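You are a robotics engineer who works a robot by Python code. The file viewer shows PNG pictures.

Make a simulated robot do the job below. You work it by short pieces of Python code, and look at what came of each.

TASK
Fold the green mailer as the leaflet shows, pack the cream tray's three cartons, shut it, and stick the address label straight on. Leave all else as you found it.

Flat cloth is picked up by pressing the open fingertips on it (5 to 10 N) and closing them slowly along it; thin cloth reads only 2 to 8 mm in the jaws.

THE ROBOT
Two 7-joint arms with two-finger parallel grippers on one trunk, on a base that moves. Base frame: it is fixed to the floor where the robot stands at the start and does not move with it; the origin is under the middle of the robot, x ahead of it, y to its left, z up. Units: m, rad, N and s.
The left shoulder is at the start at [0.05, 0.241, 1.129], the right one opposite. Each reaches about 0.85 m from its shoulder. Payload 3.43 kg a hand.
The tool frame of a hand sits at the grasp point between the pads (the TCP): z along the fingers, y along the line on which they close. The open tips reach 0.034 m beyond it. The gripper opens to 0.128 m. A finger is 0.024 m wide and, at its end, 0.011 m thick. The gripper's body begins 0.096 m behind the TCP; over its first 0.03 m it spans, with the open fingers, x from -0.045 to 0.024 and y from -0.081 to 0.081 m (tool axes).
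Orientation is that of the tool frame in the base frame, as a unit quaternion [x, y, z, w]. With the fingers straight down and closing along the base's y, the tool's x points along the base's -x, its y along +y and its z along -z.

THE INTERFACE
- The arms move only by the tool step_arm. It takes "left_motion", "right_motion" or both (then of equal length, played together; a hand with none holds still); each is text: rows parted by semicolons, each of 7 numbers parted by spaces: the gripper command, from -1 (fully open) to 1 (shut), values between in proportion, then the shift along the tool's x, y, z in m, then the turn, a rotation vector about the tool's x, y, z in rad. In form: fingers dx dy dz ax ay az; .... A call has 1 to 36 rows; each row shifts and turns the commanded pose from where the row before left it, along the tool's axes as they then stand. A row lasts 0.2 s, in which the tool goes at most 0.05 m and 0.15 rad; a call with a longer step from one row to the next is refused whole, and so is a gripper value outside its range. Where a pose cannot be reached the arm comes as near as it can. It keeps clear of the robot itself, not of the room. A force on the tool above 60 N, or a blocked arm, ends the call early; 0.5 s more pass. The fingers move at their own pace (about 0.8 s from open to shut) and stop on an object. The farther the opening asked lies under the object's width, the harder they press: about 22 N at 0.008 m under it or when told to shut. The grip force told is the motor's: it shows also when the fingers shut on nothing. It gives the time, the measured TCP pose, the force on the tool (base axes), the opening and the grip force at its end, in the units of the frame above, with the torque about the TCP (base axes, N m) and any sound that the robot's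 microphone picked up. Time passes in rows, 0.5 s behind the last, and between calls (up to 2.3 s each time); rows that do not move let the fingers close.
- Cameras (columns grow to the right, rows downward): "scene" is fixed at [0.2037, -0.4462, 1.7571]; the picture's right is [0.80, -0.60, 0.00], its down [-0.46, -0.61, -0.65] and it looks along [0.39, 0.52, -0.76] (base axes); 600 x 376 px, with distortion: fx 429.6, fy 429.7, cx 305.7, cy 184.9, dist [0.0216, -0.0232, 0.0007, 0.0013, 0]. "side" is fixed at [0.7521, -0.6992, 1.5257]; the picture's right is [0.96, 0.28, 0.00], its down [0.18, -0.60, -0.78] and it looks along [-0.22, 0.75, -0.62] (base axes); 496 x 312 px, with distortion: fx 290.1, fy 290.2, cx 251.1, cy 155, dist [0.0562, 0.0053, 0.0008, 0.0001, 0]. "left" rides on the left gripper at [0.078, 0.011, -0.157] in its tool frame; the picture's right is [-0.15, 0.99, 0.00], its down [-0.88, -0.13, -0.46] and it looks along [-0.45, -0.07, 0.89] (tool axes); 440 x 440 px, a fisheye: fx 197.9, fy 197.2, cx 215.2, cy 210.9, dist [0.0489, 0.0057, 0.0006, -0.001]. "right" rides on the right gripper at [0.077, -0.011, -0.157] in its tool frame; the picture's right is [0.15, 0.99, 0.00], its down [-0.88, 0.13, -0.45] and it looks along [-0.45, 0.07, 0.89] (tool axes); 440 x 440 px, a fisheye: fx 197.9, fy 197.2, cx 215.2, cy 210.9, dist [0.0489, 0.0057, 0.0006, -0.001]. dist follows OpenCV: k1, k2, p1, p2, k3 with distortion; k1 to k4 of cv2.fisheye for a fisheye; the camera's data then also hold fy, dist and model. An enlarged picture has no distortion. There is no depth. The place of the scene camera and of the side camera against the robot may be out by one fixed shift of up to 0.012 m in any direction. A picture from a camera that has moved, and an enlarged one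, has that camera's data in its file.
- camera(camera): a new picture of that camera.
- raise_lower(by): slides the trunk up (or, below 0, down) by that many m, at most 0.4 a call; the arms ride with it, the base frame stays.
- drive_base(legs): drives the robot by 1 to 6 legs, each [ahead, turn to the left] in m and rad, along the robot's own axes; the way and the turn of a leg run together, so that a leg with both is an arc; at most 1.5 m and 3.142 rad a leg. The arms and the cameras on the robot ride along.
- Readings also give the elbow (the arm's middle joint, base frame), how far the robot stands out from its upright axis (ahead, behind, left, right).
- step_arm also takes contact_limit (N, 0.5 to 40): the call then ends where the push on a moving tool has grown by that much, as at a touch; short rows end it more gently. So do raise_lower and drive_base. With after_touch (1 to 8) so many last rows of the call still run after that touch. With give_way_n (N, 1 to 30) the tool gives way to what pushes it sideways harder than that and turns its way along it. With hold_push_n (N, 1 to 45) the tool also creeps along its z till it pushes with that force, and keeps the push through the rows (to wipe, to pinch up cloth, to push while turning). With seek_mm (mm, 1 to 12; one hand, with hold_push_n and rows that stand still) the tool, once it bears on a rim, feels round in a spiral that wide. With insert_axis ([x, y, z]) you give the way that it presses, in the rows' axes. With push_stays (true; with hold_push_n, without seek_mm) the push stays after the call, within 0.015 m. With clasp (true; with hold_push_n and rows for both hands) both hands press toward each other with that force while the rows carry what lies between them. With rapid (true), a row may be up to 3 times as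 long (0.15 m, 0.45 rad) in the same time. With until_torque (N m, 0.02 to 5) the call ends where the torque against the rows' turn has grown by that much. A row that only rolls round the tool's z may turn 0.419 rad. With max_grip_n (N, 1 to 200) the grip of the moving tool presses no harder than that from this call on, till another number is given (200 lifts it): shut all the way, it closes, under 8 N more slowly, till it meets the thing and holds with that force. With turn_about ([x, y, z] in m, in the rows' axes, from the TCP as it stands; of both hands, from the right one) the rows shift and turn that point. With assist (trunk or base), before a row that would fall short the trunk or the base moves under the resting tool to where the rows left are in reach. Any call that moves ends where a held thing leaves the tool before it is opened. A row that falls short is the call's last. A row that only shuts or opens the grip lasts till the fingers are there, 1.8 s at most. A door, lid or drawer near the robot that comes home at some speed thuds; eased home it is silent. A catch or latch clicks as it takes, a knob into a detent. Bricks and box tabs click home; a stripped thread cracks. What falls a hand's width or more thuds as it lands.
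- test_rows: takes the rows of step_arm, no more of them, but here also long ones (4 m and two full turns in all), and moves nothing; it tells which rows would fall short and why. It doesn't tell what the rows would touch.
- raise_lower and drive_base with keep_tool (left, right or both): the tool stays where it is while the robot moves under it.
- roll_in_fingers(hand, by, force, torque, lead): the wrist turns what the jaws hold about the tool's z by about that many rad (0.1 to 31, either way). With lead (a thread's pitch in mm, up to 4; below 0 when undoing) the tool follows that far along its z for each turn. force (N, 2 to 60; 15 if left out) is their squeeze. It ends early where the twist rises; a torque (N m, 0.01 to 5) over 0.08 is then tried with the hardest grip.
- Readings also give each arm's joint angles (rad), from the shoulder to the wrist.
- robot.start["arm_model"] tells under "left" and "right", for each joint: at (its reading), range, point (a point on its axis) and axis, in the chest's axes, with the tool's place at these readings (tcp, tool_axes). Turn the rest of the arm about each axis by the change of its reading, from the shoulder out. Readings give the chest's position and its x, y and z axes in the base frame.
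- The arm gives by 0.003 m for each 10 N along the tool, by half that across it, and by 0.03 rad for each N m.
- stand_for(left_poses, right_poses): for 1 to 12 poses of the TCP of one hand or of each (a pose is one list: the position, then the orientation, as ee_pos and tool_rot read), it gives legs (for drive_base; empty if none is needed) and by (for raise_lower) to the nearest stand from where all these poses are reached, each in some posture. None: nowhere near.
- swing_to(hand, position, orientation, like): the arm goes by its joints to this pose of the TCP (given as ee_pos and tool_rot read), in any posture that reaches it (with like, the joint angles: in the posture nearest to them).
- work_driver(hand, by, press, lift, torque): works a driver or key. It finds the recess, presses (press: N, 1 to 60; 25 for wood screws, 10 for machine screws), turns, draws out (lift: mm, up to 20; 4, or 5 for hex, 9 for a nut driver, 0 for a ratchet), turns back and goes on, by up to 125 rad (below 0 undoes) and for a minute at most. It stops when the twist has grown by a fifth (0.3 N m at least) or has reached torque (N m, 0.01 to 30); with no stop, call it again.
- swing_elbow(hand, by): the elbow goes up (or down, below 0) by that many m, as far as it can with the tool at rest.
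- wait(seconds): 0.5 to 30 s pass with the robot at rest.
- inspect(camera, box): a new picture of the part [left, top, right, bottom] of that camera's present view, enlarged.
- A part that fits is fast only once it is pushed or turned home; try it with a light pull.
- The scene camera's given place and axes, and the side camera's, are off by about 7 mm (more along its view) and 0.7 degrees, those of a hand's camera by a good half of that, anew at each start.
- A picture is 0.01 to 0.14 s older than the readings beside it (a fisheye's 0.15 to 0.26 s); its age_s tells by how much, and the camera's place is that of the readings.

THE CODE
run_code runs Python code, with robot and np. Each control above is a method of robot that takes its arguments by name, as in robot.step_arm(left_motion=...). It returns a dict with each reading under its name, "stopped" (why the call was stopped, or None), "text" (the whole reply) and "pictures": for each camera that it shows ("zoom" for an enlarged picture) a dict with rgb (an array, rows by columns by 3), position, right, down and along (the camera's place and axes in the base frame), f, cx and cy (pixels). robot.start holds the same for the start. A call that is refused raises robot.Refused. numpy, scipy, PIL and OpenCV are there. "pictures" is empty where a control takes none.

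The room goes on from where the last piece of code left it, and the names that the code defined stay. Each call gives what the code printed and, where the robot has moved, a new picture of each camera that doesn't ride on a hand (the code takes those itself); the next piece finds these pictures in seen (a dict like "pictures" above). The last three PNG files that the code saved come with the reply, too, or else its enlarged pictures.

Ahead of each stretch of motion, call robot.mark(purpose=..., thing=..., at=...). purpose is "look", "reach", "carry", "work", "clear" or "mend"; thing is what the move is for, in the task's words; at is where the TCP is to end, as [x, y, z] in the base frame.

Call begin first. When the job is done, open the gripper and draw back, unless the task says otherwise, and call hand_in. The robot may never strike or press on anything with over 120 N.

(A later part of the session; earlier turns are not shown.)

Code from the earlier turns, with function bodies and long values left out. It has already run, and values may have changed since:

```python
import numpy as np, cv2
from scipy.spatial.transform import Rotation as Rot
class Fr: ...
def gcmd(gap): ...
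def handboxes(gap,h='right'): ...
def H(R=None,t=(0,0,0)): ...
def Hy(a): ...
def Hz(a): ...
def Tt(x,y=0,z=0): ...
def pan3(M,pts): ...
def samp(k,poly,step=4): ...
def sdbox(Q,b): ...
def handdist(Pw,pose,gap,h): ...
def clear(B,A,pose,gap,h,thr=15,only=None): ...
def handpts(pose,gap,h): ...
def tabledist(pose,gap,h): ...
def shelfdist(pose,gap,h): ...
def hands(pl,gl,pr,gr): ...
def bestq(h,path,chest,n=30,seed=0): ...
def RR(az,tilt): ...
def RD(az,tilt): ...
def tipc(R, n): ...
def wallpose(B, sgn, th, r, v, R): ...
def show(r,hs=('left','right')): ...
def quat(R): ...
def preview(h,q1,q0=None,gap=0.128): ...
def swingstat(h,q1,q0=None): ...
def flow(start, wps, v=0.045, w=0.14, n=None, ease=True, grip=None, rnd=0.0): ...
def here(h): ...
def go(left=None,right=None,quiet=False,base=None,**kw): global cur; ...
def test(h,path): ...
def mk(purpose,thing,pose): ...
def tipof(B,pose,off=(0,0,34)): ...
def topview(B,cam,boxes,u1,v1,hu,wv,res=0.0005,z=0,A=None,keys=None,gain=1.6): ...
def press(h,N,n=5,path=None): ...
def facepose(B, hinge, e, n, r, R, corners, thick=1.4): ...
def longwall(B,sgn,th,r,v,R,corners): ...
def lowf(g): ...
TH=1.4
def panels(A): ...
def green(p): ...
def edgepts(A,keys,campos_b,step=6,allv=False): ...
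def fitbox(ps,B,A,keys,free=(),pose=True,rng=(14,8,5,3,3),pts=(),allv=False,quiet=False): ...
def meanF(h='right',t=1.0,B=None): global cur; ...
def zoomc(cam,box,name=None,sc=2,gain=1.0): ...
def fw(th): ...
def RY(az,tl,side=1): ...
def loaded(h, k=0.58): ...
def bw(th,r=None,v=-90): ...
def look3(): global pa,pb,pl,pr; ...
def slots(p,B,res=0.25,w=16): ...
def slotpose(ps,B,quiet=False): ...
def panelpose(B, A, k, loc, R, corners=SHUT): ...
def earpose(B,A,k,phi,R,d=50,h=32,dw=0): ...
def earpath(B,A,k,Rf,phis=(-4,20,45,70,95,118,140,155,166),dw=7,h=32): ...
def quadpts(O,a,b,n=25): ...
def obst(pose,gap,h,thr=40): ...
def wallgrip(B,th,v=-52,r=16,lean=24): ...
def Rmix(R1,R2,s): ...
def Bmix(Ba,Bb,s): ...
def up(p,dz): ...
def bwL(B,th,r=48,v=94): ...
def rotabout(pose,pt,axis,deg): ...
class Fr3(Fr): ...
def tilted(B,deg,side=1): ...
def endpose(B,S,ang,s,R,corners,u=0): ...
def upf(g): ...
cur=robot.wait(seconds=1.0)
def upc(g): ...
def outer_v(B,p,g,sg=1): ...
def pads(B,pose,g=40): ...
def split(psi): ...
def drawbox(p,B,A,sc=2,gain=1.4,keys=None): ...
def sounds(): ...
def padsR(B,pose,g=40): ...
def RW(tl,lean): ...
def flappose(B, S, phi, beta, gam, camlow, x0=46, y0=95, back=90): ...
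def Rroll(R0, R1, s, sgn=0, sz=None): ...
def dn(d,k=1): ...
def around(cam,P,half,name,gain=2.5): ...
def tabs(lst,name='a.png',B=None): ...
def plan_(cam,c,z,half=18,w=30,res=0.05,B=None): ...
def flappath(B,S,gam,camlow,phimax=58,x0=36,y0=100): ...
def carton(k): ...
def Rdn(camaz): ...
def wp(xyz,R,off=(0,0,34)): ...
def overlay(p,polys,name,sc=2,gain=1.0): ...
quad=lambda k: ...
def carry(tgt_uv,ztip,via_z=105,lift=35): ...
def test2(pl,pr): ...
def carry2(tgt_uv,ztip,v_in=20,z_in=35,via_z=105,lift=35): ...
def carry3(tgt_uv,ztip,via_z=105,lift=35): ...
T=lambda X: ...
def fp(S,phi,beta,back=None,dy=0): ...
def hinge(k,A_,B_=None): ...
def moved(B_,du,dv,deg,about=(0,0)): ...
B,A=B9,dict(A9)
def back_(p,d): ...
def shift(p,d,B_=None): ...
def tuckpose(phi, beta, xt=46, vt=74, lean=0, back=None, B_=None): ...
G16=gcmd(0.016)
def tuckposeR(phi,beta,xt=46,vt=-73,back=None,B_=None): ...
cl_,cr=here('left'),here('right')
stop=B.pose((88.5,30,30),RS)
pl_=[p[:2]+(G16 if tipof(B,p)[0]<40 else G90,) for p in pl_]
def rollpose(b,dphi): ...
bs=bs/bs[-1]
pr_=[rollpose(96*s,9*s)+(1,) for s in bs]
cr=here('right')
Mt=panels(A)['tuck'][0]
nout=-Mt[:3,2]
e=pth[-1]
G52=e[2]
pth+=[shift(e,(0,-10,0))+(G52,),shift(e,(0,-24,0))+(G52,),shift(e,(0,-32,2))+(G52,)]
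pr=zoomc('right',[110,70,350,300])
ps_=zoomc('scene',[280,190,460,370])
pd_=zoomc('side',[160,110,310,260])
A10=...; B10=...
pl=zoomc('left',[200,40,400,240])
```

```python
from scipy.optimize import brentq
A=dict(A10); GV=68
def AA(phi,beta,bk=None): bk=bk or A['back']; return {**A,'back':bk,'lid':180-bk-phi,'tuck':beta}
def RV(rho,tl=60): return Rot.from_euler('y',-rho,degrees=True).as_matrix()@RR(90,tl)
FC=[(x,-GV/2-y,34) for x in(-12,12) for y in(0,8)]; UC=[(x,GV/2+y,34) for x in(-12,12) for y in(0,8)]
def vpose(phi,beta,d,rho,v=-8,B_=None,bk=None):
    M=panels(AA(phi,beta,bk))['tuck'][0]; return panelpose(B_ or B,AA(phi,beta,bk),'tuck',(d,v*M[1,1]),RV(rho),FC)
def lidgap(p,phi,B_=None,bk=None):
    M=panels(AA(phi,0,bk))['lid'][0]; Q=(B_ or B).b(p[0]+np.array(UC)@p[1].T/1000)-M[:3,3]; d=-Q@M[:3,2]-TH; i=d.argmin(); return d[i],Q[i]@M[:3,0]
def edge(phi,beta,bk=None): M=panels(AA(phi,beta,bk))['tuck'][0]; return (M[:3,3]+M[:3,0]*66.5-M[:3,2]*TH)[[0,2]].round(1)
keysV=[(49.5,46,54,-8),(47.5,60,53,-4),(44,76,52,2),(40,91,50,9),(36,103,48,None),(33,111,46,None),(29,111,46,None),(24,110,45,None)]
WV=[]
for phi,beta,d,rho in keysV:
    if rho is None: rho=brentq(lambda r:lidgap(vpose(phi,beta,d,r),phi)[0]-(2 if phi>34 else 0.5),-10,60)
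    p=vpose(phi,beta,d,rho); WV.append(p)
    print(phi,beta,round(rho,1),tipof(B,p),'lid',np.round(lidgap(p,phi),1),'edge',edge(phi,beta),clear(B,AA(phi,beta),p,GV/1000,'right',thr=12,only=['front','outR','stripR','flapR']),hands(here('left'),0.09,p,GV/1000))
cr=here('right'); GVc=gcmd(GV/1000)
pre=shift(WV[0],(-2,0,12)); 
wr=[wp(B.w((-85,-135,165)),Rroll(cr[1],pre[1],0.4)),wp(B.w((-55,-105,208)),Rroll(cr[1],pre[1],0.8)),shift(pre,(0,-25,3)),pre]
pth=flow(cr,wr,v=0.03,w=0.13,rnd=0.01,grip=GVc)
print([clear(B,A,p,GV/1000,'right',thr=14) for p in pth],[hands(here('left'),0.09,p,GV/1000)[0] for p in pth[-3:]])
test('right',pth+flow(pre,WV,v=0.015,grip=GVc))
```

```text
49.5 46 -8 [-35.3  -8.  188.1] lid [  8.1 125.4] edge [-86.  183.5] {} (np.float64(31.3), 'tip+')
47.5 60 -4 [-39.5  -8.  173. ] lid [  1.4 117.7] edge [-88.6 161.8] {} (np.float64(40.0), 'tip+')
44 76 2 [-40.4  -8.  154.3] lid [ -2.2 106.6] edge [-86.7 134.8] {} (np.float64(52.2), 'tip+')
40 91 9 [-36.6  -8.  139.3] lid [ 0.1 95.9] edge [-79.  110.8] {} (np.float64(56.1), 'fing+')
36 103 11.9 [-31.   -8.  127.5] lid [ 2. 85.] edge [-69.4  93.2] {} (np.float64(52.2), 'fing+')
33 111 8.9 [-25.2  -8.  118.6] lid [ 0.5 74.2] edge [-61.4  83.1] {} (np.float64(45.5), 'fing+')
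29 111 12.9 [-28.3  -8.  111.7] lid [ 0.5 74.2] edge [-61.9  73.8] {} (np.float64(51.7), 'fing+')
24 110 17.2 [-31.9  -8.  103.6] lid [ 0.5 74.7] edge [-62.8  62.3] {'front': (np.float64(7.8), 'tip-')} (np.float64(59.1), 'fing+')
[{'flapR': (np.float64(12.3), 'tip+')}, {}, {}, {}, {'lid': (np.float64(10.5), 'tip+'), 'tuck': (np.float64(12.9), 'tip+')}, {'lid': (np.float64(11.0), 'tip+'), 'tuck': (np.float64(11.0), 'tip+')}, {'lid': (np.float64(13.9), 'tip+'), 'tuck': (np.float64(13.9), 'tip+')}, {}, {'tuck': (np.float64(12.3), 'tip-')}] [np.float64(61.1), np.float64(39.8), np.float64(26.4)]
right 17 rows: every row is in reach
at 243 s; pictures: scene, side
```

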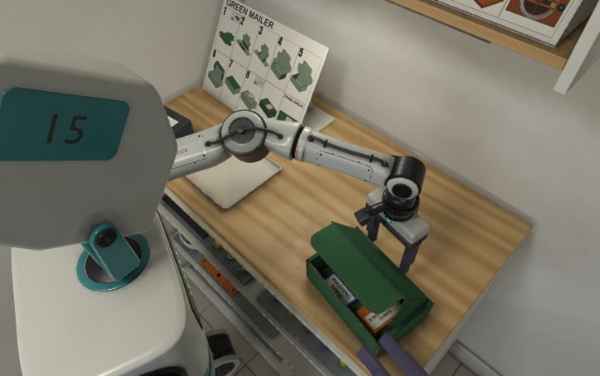

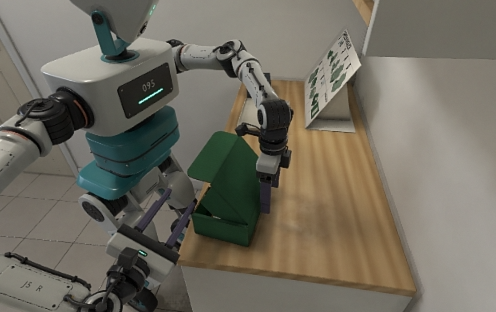

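```python
Bs=moved(B,4.5,0,0)
keysV=[(49.5,46,54,-6,0),(47.5,60,53,2,0),(44,76,52,9,0.3),(40,91,50,13,0.7),(36.5,103,48,14,1),(34,111,46,None,1)]
WV=[]
for phi,beta,d,rho,k in keysV:
    Bk=moved(B,4.5*k,0,0)
    if rho is None: rho=brentq(lambda r:lidgap(vpose(phi,beta,d,r,B_=Bk),phi,Bk)[0]-2,-10,60)
    p=vpose(phi,beta,d,rho,B_=Bk); WV.append(p); print(round(rho,1),tipof(B,p),np.round(lidgap(p,phi,Bk),1))
pre=shift(WV[0],(-2,0,11))
wr=[wp(B.w((-85,-138,168)),Rroll(cr[1],pre[1],0.4)),wp(B.w((-55,-108,212)),Rroll(cr[1],pre[1],0.8)),shift(pre,(0,-25,5)),pre]
pth=flow(cr,wr,v=0.03,w=0.13,rnd=0.01,grip=GVc)
mk('reach','tuck flap of the lid',pre); go(right=pth)
mk('work','tuck flap of the lid',WV[-1]); go(right=flow(here('right'),WV,v=0.011,w=0.06,grip=GVc)+[WV[-1]+(GVc,)]); sounds(); print(cur['left_force'],tipof(B,here('right')))
pr=zoomc('right',[110,70,350,300]); ps_=zoomc('scene',[280,190,460,370]); pd_=zoomc('side',[160,110,310,260]); A11=AA(34,111)
drawbox(pr,Bs,A11).save('a.png'); drawbox(ps_,Bs,A11).save('b.png'); drawbox(pd_,Bs,A11).save('c.png')
```

```text
-6 [-35.1  -8.  189.3] [ 10.1 126.7]
2 [-39.7  -8.  176.8] [  7.  122.5]
9 [-40.4  -8.  158.5] [  3.6 112.8]
13 [-34.6  -8.  141.6] [ 3.1 99.6]
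14 [-26.8  -8.  129.8] [ 4.1 87.3]
9.6 [-20.3  -8.  121.2] [ 2.  75.6]
t 245.5 stopped: None
right [0.5137, -0.2156, 1.0999] [0.633, 0.591, 0.321, -0.384] F [-0.4, -0.1, 0.5] T [0.05, 0.01, -0.01] gap 0.0681 0.0 q [1.86, 0.98, -1.7, 1.59, -0.42, 1.3, -1.15]
right joints allow a turn about the tool's z of: [4.538, -2.094] | chest [0.1025, -0.0094, 1.1303]
right err mm [-3.8  0.6 -0. ] deg [-0.14  0.12  0.37]
t 247.9 stopped: None
right [0.5308, -0.2167, 1.0227] [0.583, 0.635, 0.408, -0.301] F [-3.7, 0.5, 2.2] T [0.07, 0.2, 0.13] gap 0.0693 1.5 q [1.68, 1.06, -1.7, 1.71, -0.52, 1.04, -1.49]
right joints allow a turn about the tool's z of: [4.887, -1.745] | chest [0.1019, -0.0092, 1.1322]
right err mm [ 1.1 -0.3  2. ] deg [ 0.46 -0.01  0.1 ]
SOUND: [] {}
[1.7, 0.1, 0.4] [-19.3  -8.2 123.5]
at 248 s; pictures: scene, side, a.png, b.png, c.png
```

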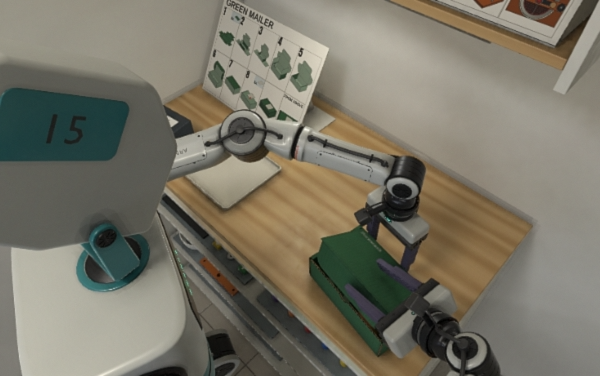

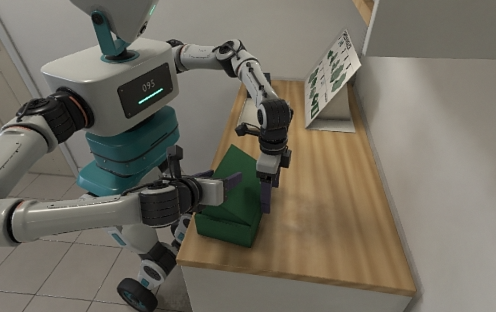

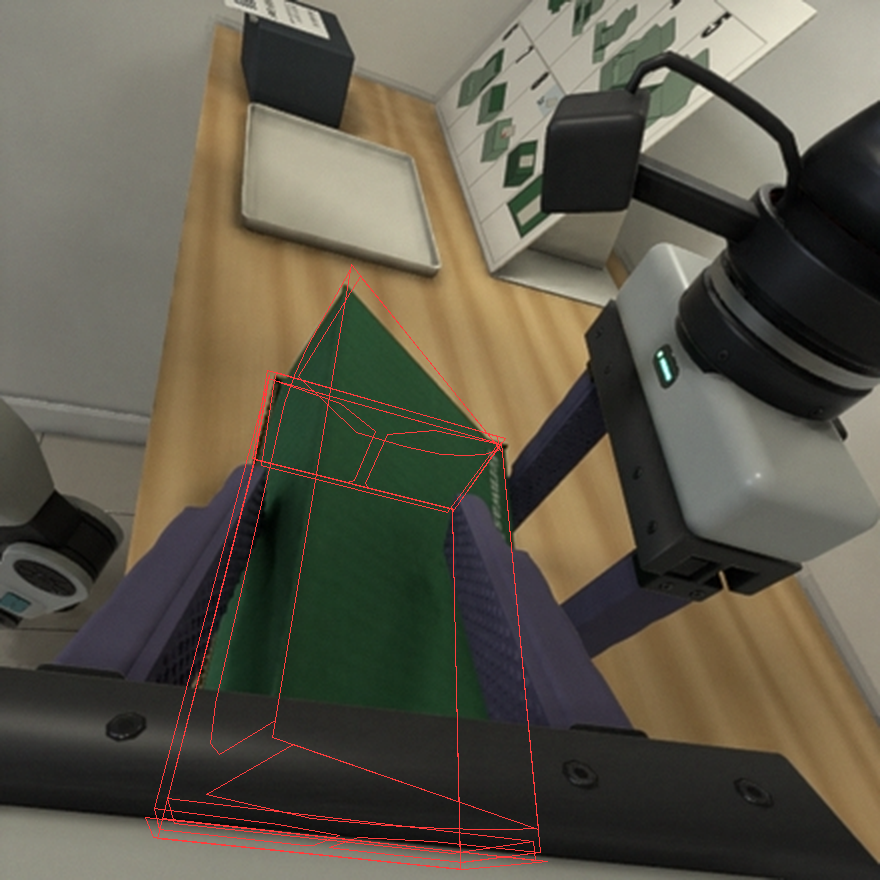

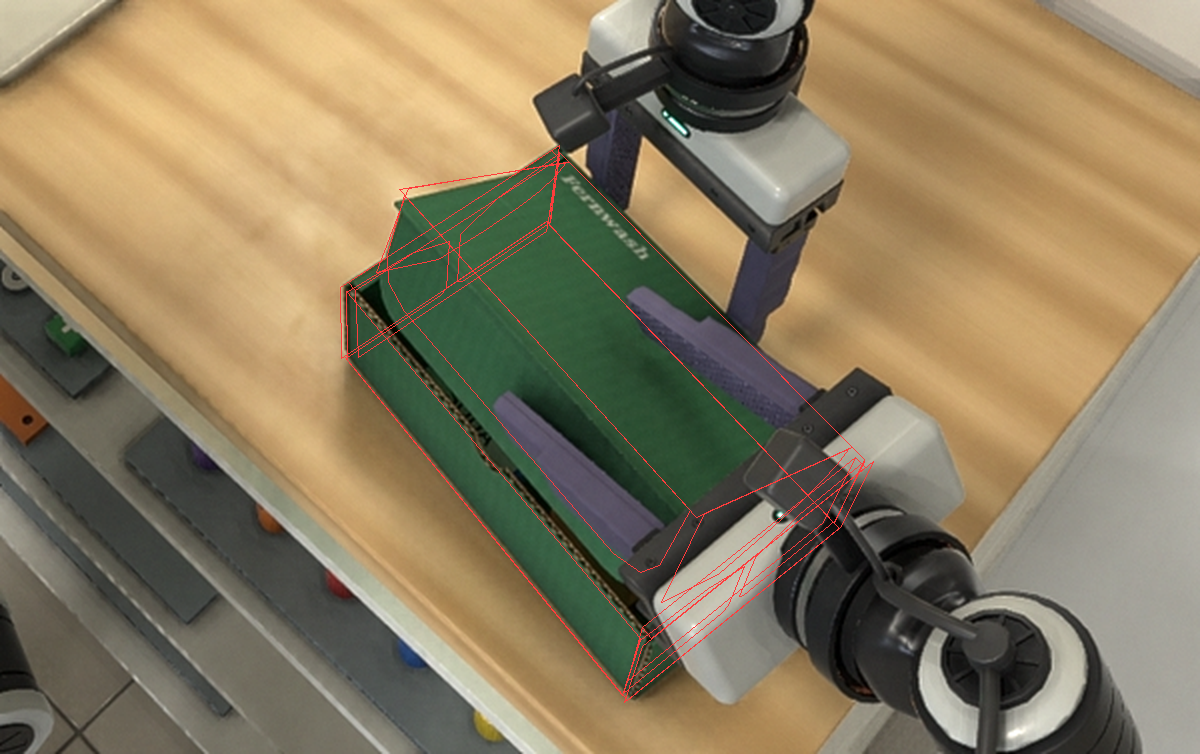

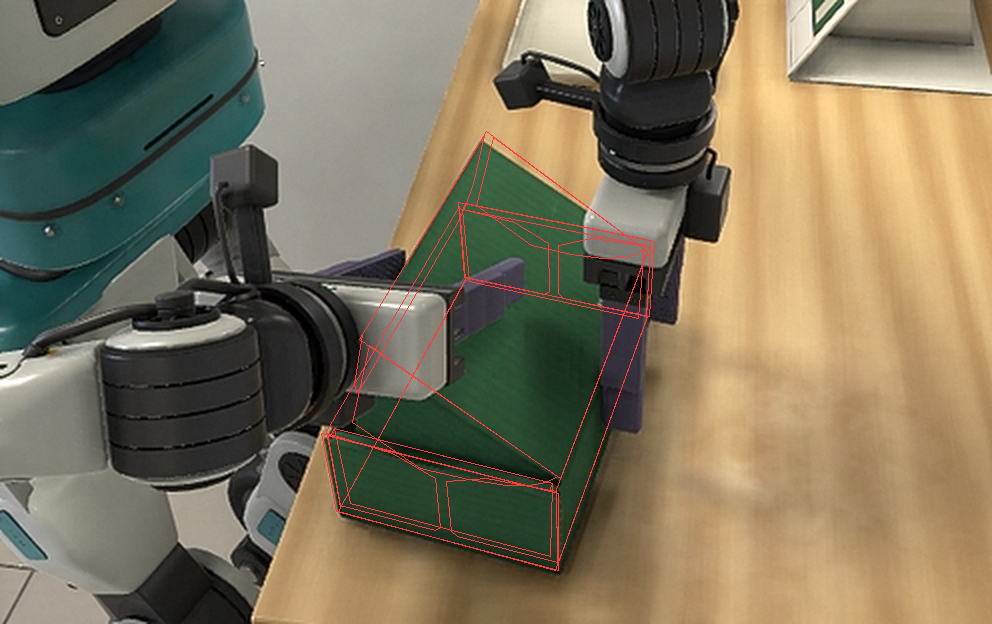

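```python
pz=zoomc('scene',[295,215,365,305],None); pq=zoomc('right',[150,130,260,250])
im=drawbox(pz,Bs,AA(29.5,111),gain=2.0,keys=['tuck','lid','front']); im.save('a.png')
drawbox(pq,Bs,AA(29.5,111),gain=2.0,keys=['tuck','lid','front']).save('b.png')
p=here('right'); M=panels(AA(29.5,111))['tuck'][0]; Q=Bs.b(p[0]+np.array([(x,-34.6,34) for x in(-12,12)])@p[1].T/1000)-M[:3,3]; print(Q@M[:3,0],-Q@M[:3,2]-TH,lidgap(p,29.5,Bs),edge(29.5,111))
```

```text
[33.57895447 13.7335885 ] [-0.92051643  5.58032093] (np.float64(10.365213098782572), np.float64(75.1945894686476)) [-61.9  75. ]
at 248 s; pictures: a.png, b.png
```

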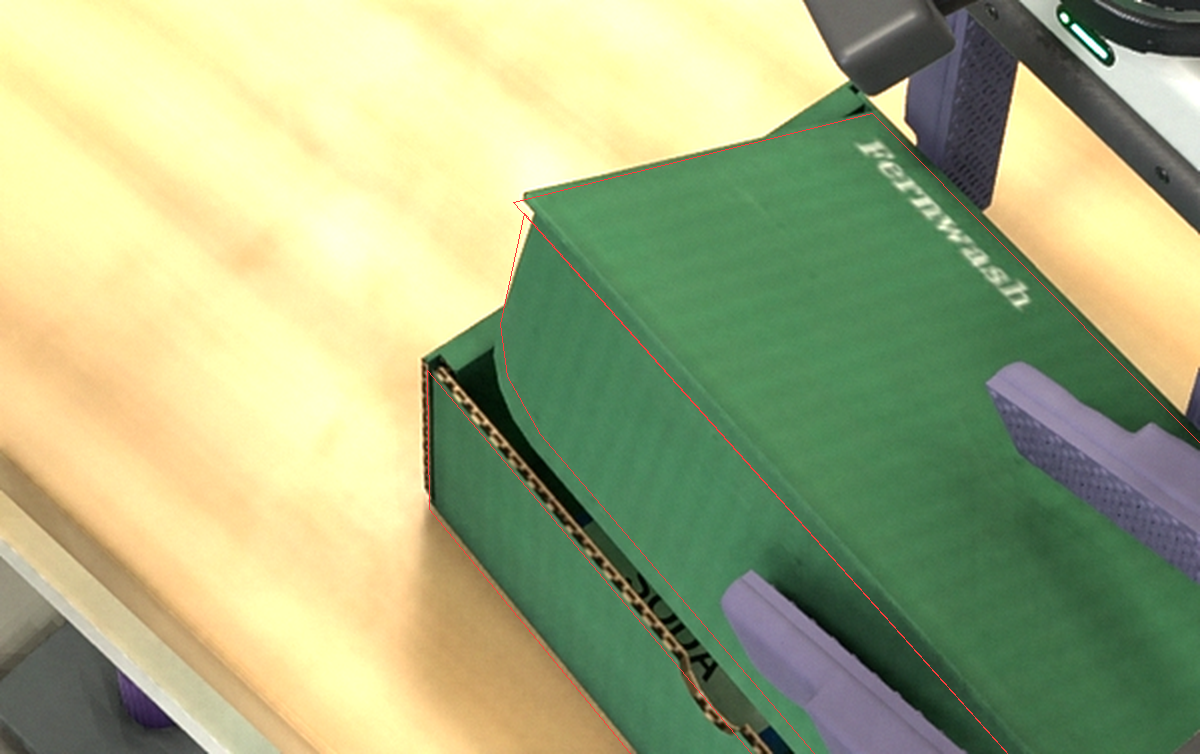

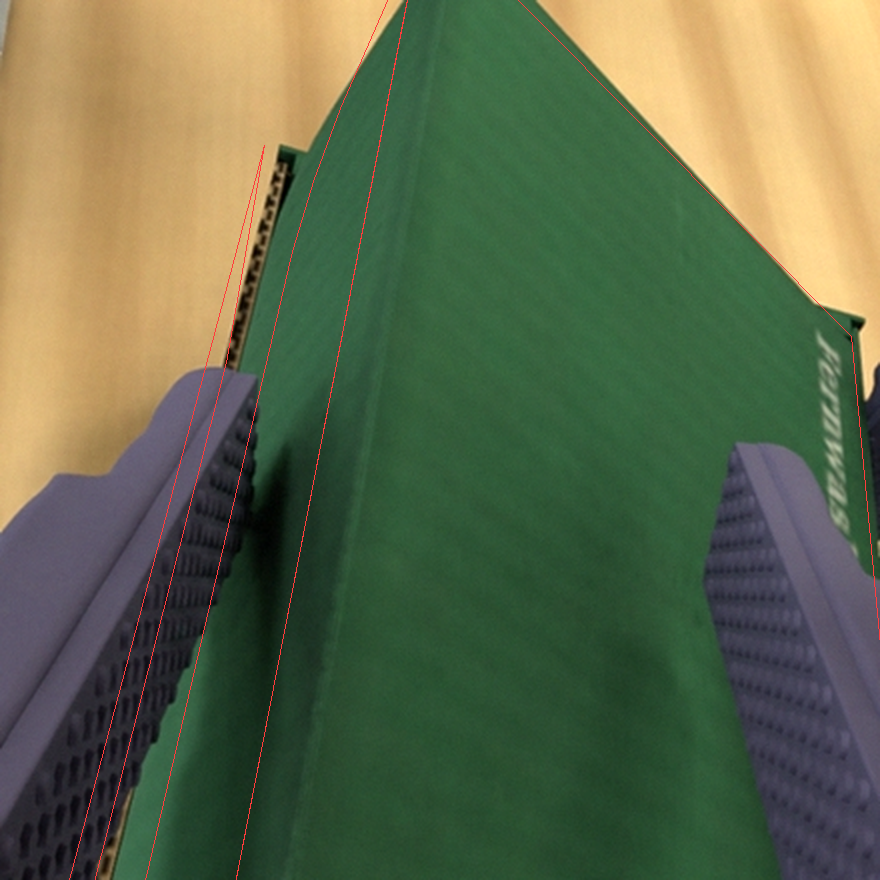

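```python
pq=zoomc('right',[168,140,208,186],'a.png',2,2.0); pz=zoomc('scene',[312,258,348,290],'b.png',2,2.0)
print(Bs.b(pq['position']).round(),Bs.b(pz['position']).round())
```

```text
[ -58. -134.  277.] [-346. -273.  875.]
at 248 s; pictures: a.png, b.png
```

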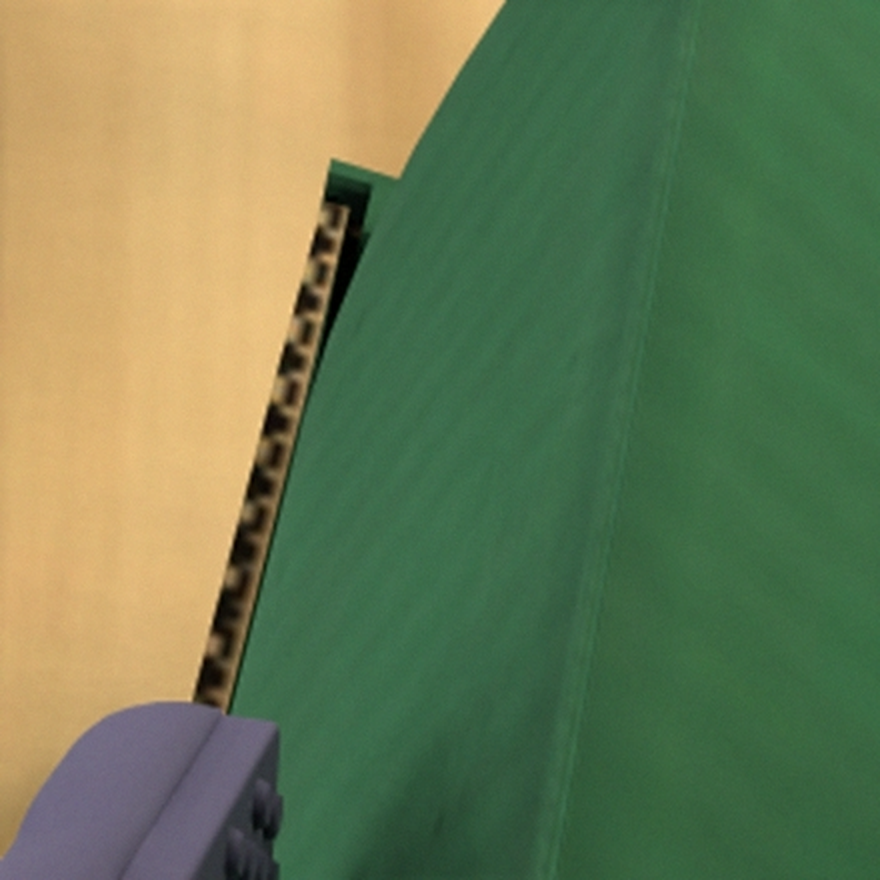

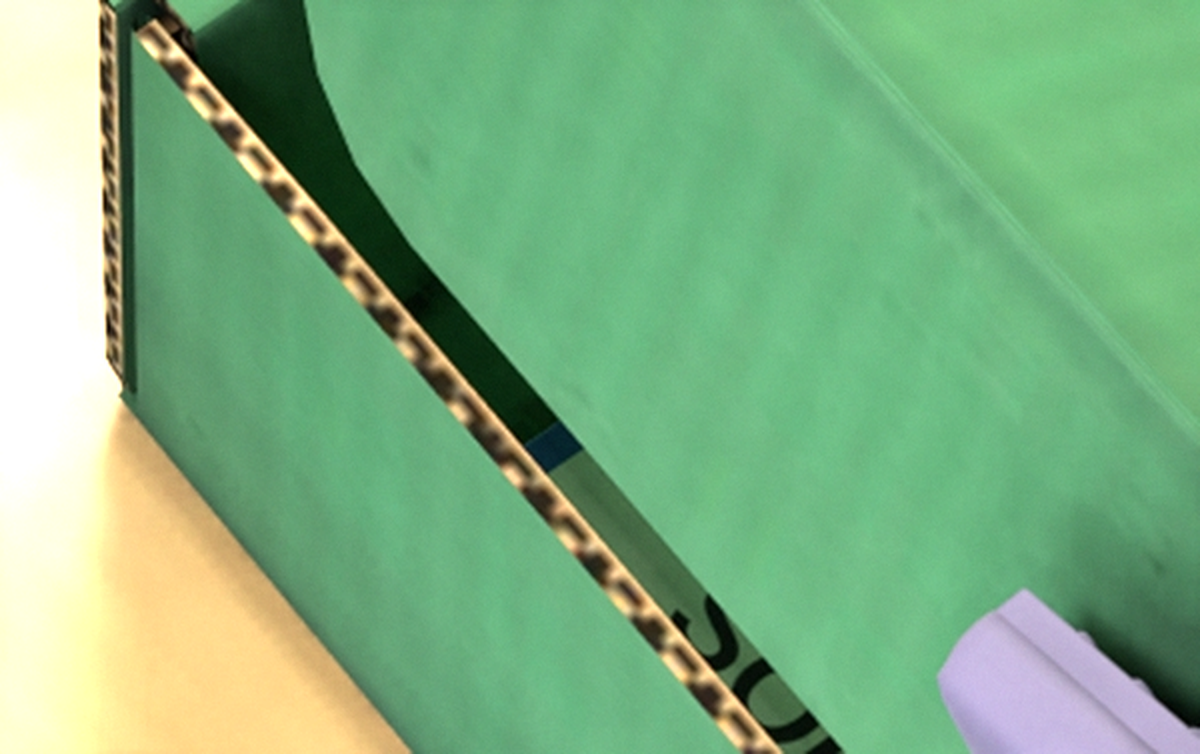

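```python
Bs=moved(B,5.5,0,0); A=AA(31.5,105,89.5)
cr=here('right'); hl=hinge('lid',A,Bs)
def corner(p): return p[0]+p[1]@np.array([-12,-34.6,34])/1000
q=[shift(cr,(2,0,0)),shift(cr,(4,0,0))]
for s in (0.12,0.3,0.48,0.66,0.84,1):
    p=rotabout(q[1],*hl,13*s); p=rotabout(p,corner(p),hl[1],-6*s); q.append(p)
print([np.round(lidgap(p,31.5-13*s,Bs,89.5),1) for p,s in zip(q[1:],(0,0.12,0.3,0.48,0.66,0.84,1))],Bs.b(corner(q[-1])).round(1),clear(Bs,AA(18.5,110),q[-1],0.069,'right',thr=20,only=['front','outR']))
mk('work','tuck flap of the lid',q[-1]); go(right=[p+(None,) for p in q]+[q[-1]+(None,)]); sounds(); print(cur['left_force'],tipof(Bs,here('right')))
A=AA(18.5,108,89.5)
pz=zoomc('scene',[295,215,385,325],None); pq=zoomc('right',[130,110,290,270]); pd_=zoomc('side',[180,130,290,260])
drawbox(pz,Bs,A,gain=1.8,keys=['tuck','lid','front']).save('a.png'); drawbox(pq,Bs,A,gain=1.8,keys=['tuck','lid','front']).save('b.png'); drawbox(pd_,Bs,A,gain=1.5).save('c.png')
```

```text
[array([ 8.8, 73.8]), array([ 8.1, 73.3]), array([ 7.1, 72.4]), array([ 6.1, 71.6]), array([ 5.1, 70.8]), array([ 4.1, 70.1]), array([ 3.1, 69.4])] [-58.  -14.1  78.3] {'front': (np.float64(3.8), 'tip-')}
t 249.9 stopped: None
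right [0.5252, -0.2157, 0.998] [0.555, 0.653, 0.446, -0.258] F [-3.8, 0.1, 5.6] T [0.16, -0.24, 0.02] gap 0.0691 2.9 q [1.6, 1.11, -1.68, 1.78, -0.56, 0.94, -1.64]
right joints allow a turn about the tool's z of: [5.061, -1.571] | chest [0.1017, -0.0091, 1.1322]
right err mm [-0.6  0.9  1. ] deg [ 0.11 -0.6  -0.07]
SOUND: [] {}
[2.9, 0.3, -0.2] [-28.2  -7.2  99.4]
at 250 s; pictures: scene, side, a.png, b.png, c.png
```

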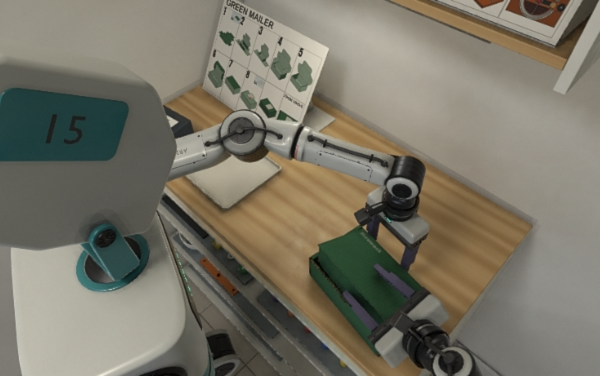

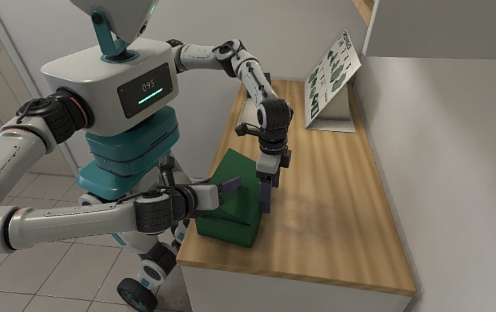

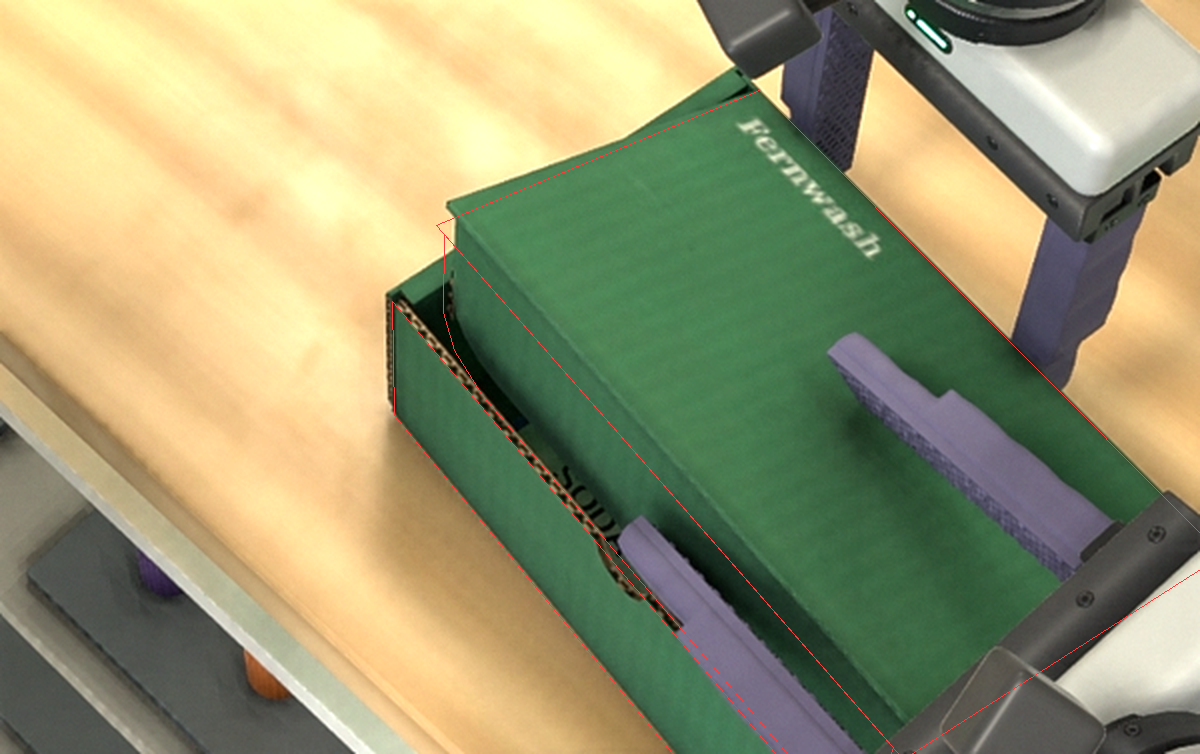

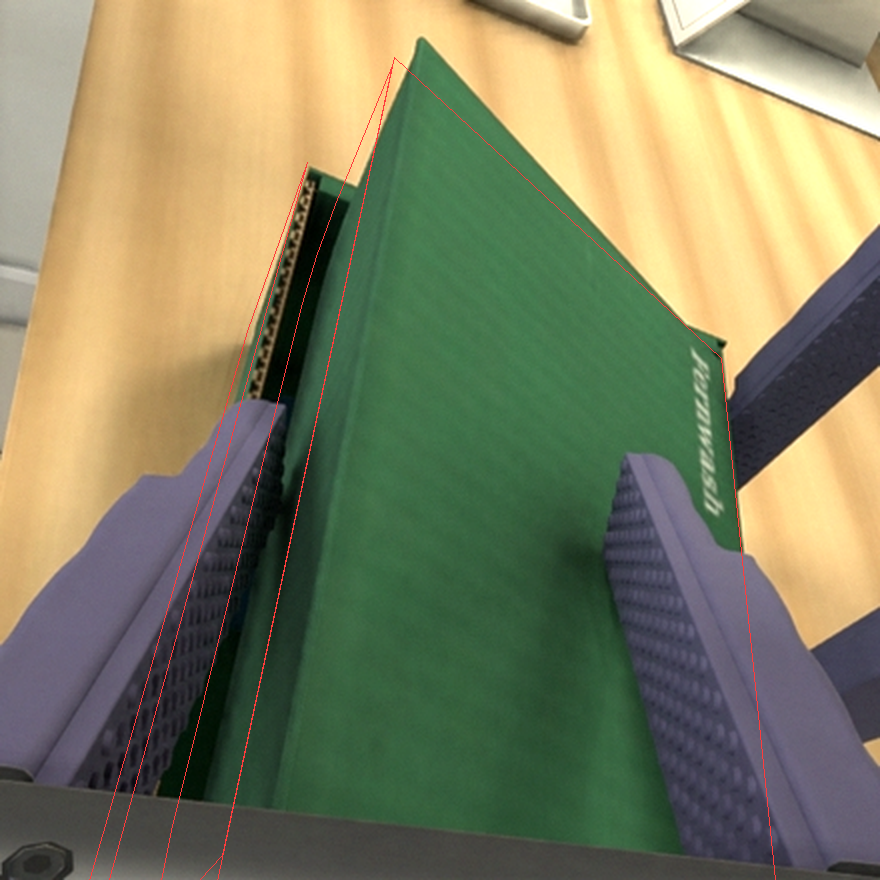

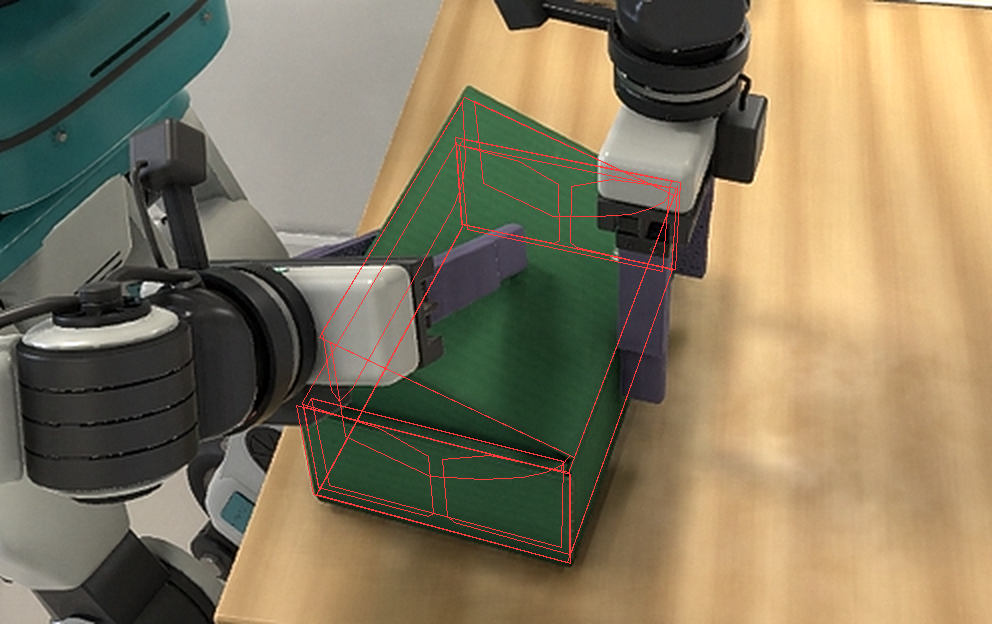

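```python
cr=here('right'); hl=hinge('lid',A,Bs)
def upper(p,g): return p[0]+p[1]@np.array([-12,g/2,34])/1000
print(Bs.b(upper(cr,69)).round(1),np.round(lidgap(cr,21.5,Bs,89.5),1))
U0=upper(cr,69); q=[]
for dphi,drho,g in ((0.3,-4.5,76),(1,-8.5,85),(2.5,-10.5,95),(5,-11,102),(9,-11.5,102),(13.5,-12,102),(18,-12.5,102),(21.5,-13,102),(24,-13,102),(25.5,-13,102)):
    U=rotabout((U0,cr[1]),*hl,dphi)[0]; R=rotabout(cr,U0,hl[1],drho)[1]
    p=(U-R@np.array([-12,g/2,34])/1000,R,gcmd(g/1000)); q.append(p)
    print(Bs.b(U).round(1),clear(Bs,{**A,'front':86},p,g/1000,'right',thr=15,only=['front','outR','stripR']),hands(here('left'),0.09,p,g/1000)[0])
if test('right',q):
    mk('work','lid of the mailer',q[-1]); go(right=q+[q[-1]]*2); sounds(); print(cur['left_force'],Bs.b(upper(here('right'),102)).round(1))
    A=AA(-1,89,89.5)
    pz=zoomc('scene',[295,215,425,365],None); pq=zoomc('right',[110,100,310,290]); pd_=zoomc('side',[180,130,290,260])
    drawbox(pz,Bs,A,gain=1.6,keys=['lid','front','outL','outR']).save('a.png'); drawbox(pq,Bs,A,gain=1.6,keys=['lid','front']).save('b.png'); drawbox(pd_,Bs,A,gain=1.5,keys=['lid','outR']).save('c.png')
```

```text
[  7.9 -13.2  99.6] [ 0.8 70.4]
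[  7.7 -13.2  99.2] {'front': (np.float64(7.7), 'tip-')} 49.9
[  7.4 -13.2  98.5] {'front': (np.float64(13.0), 'tip-')} 47.8
[  6.7 -13.2  96.8] {} 47.8
[  5.7 -13.2  93.9] {} 49.6
[  4.3 -13.2  89.2] {} 52.6
[  3.1 -13.2  83.8] {} 56.0
[  2.4 -13.2  78.4] {} 58.8
[  2.1 -13.2  74.1] {} 58.8
[  2.  -13.2  71. ] {} 58.8
[  2.1 -13.2  69.2] {} 58.8
right 10 rows: every row is in reach
t 252.3 stopped: None
right [0.5089, -0.2147, 0.9769] [0.603, 0.618, 0.382, -0.329] F [0.2, -0.4, 6.4] T [0.13, -0.34, 0.01] gap 0.1023 0.3 q [1.64, 1.08, -1.77, 1.75, -0.51, 1.02, -1.5]
right joints allow a turn about the tool's z of: [4.887, -1.571] | chest [0.1009, -0.0084, 1.1289]
right err mm [1.4 0.7 1.7] deg [-0.11 -0.1  -0.29]
SOUND: [] {'left_mean force': [-0.02, 0.22, 0.24], 'right_mean force': [-0.08, -0.45, 6.74]}
[0.4, 0.1, 0.4] [  3.6 -12.7  70.9]
at 252 s; pictures: scene, side, a.png, b.png, c.png
```

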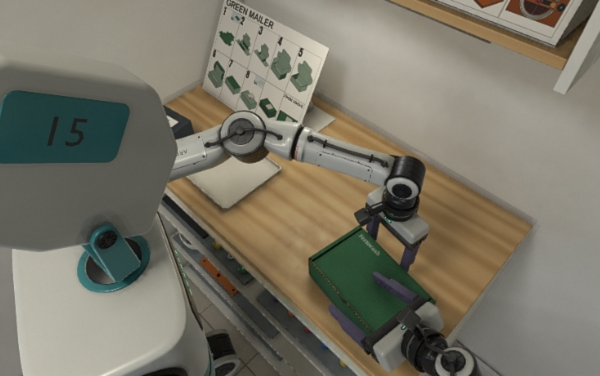

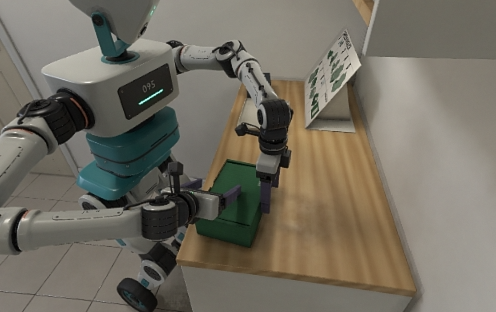

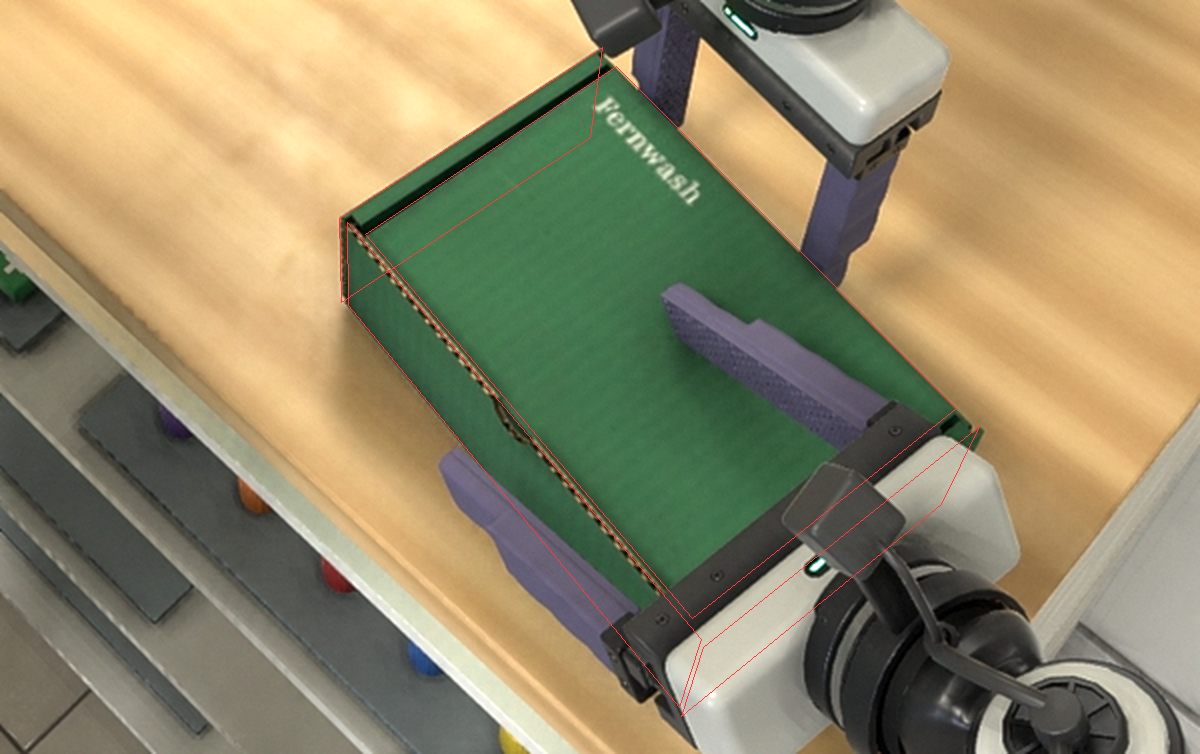

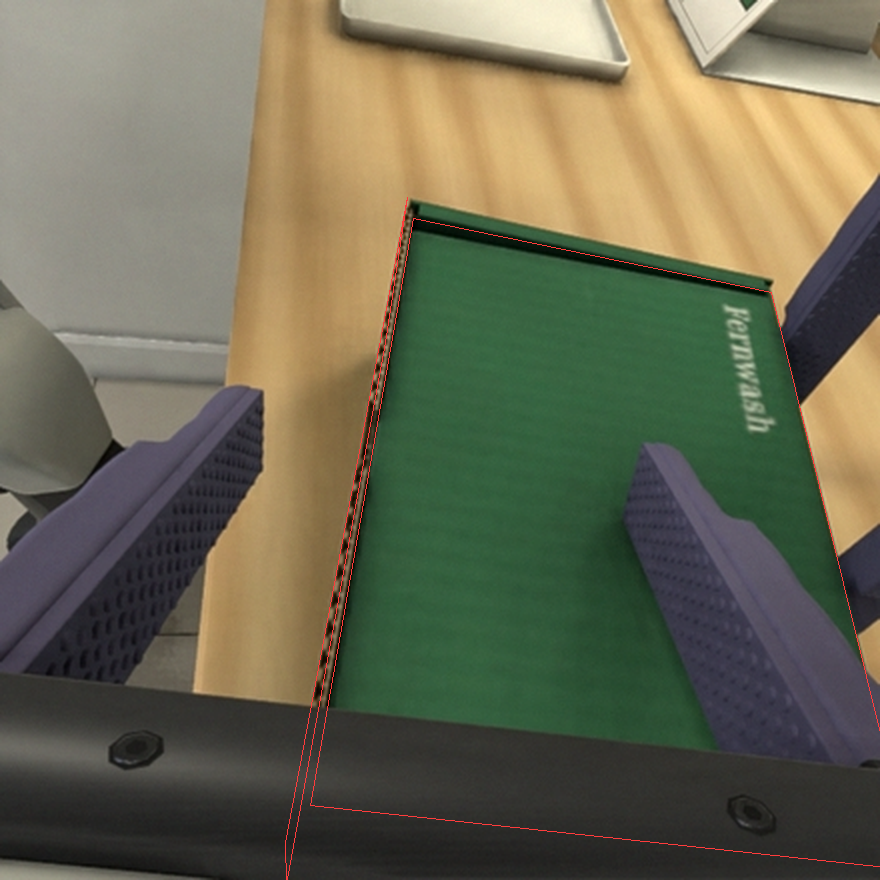

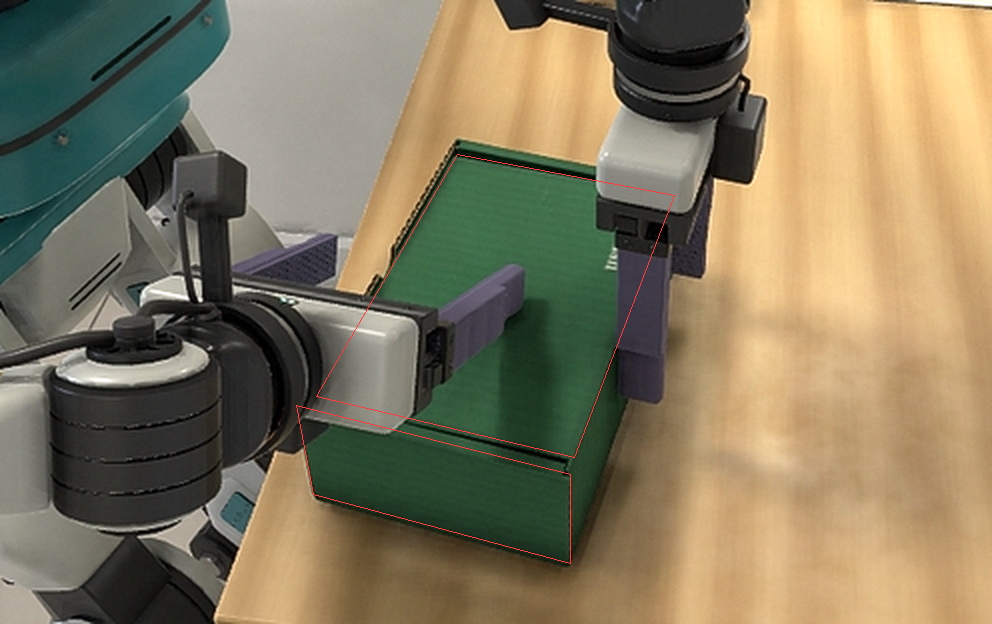

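```python
cr=here('right'); q=[up(cr,d)+(None,) for d in (5,14,26,34)]
mk('clear','lid of the mailer',q[-1]); go(right=q); sounds()
pz=zoomc('scene',[295,215,425,365],None); pq=zoomc('right',[110,100,310,290]); pd_=zoomc('side',[180,130,290,260])
A=AA(0,90,89.5)
drawbox(pz,Bs,A,gain=1.6,keys=['lid','front','outL','outR']).save('a.png'); drawbox(pq,Bs,A,gain=1.6,keys=['lid','front']).save('b.png'); drawbox(pd_,Bs,A,gain=1.5,keys=['lid','outR']).save('c.png')
```

```text
t 253.7 stopped: None
right [0.5081, -0.216, 1.0073] [0.607, 0.617, 0.375, -0.331] F [-0.5, 0.5, 0.2] T [0.0, -0.03, 0.04] gap 0.1023 0.1 q [1.69, 1.08, -1.74, 1.75, -0.52, 1.07, -1.41]
right joints allow a turn about the tool's z of: [4.887, -1.745] | chest [0.1014, -0.0085, 1.1288]
right err mm [-0.8 -1.3 -3.6] deg [-0.46  0.84 -0.  ]
SOUND: [] {}
at 254 s; pictures: scene, side, a.png, b.png, c.png
```

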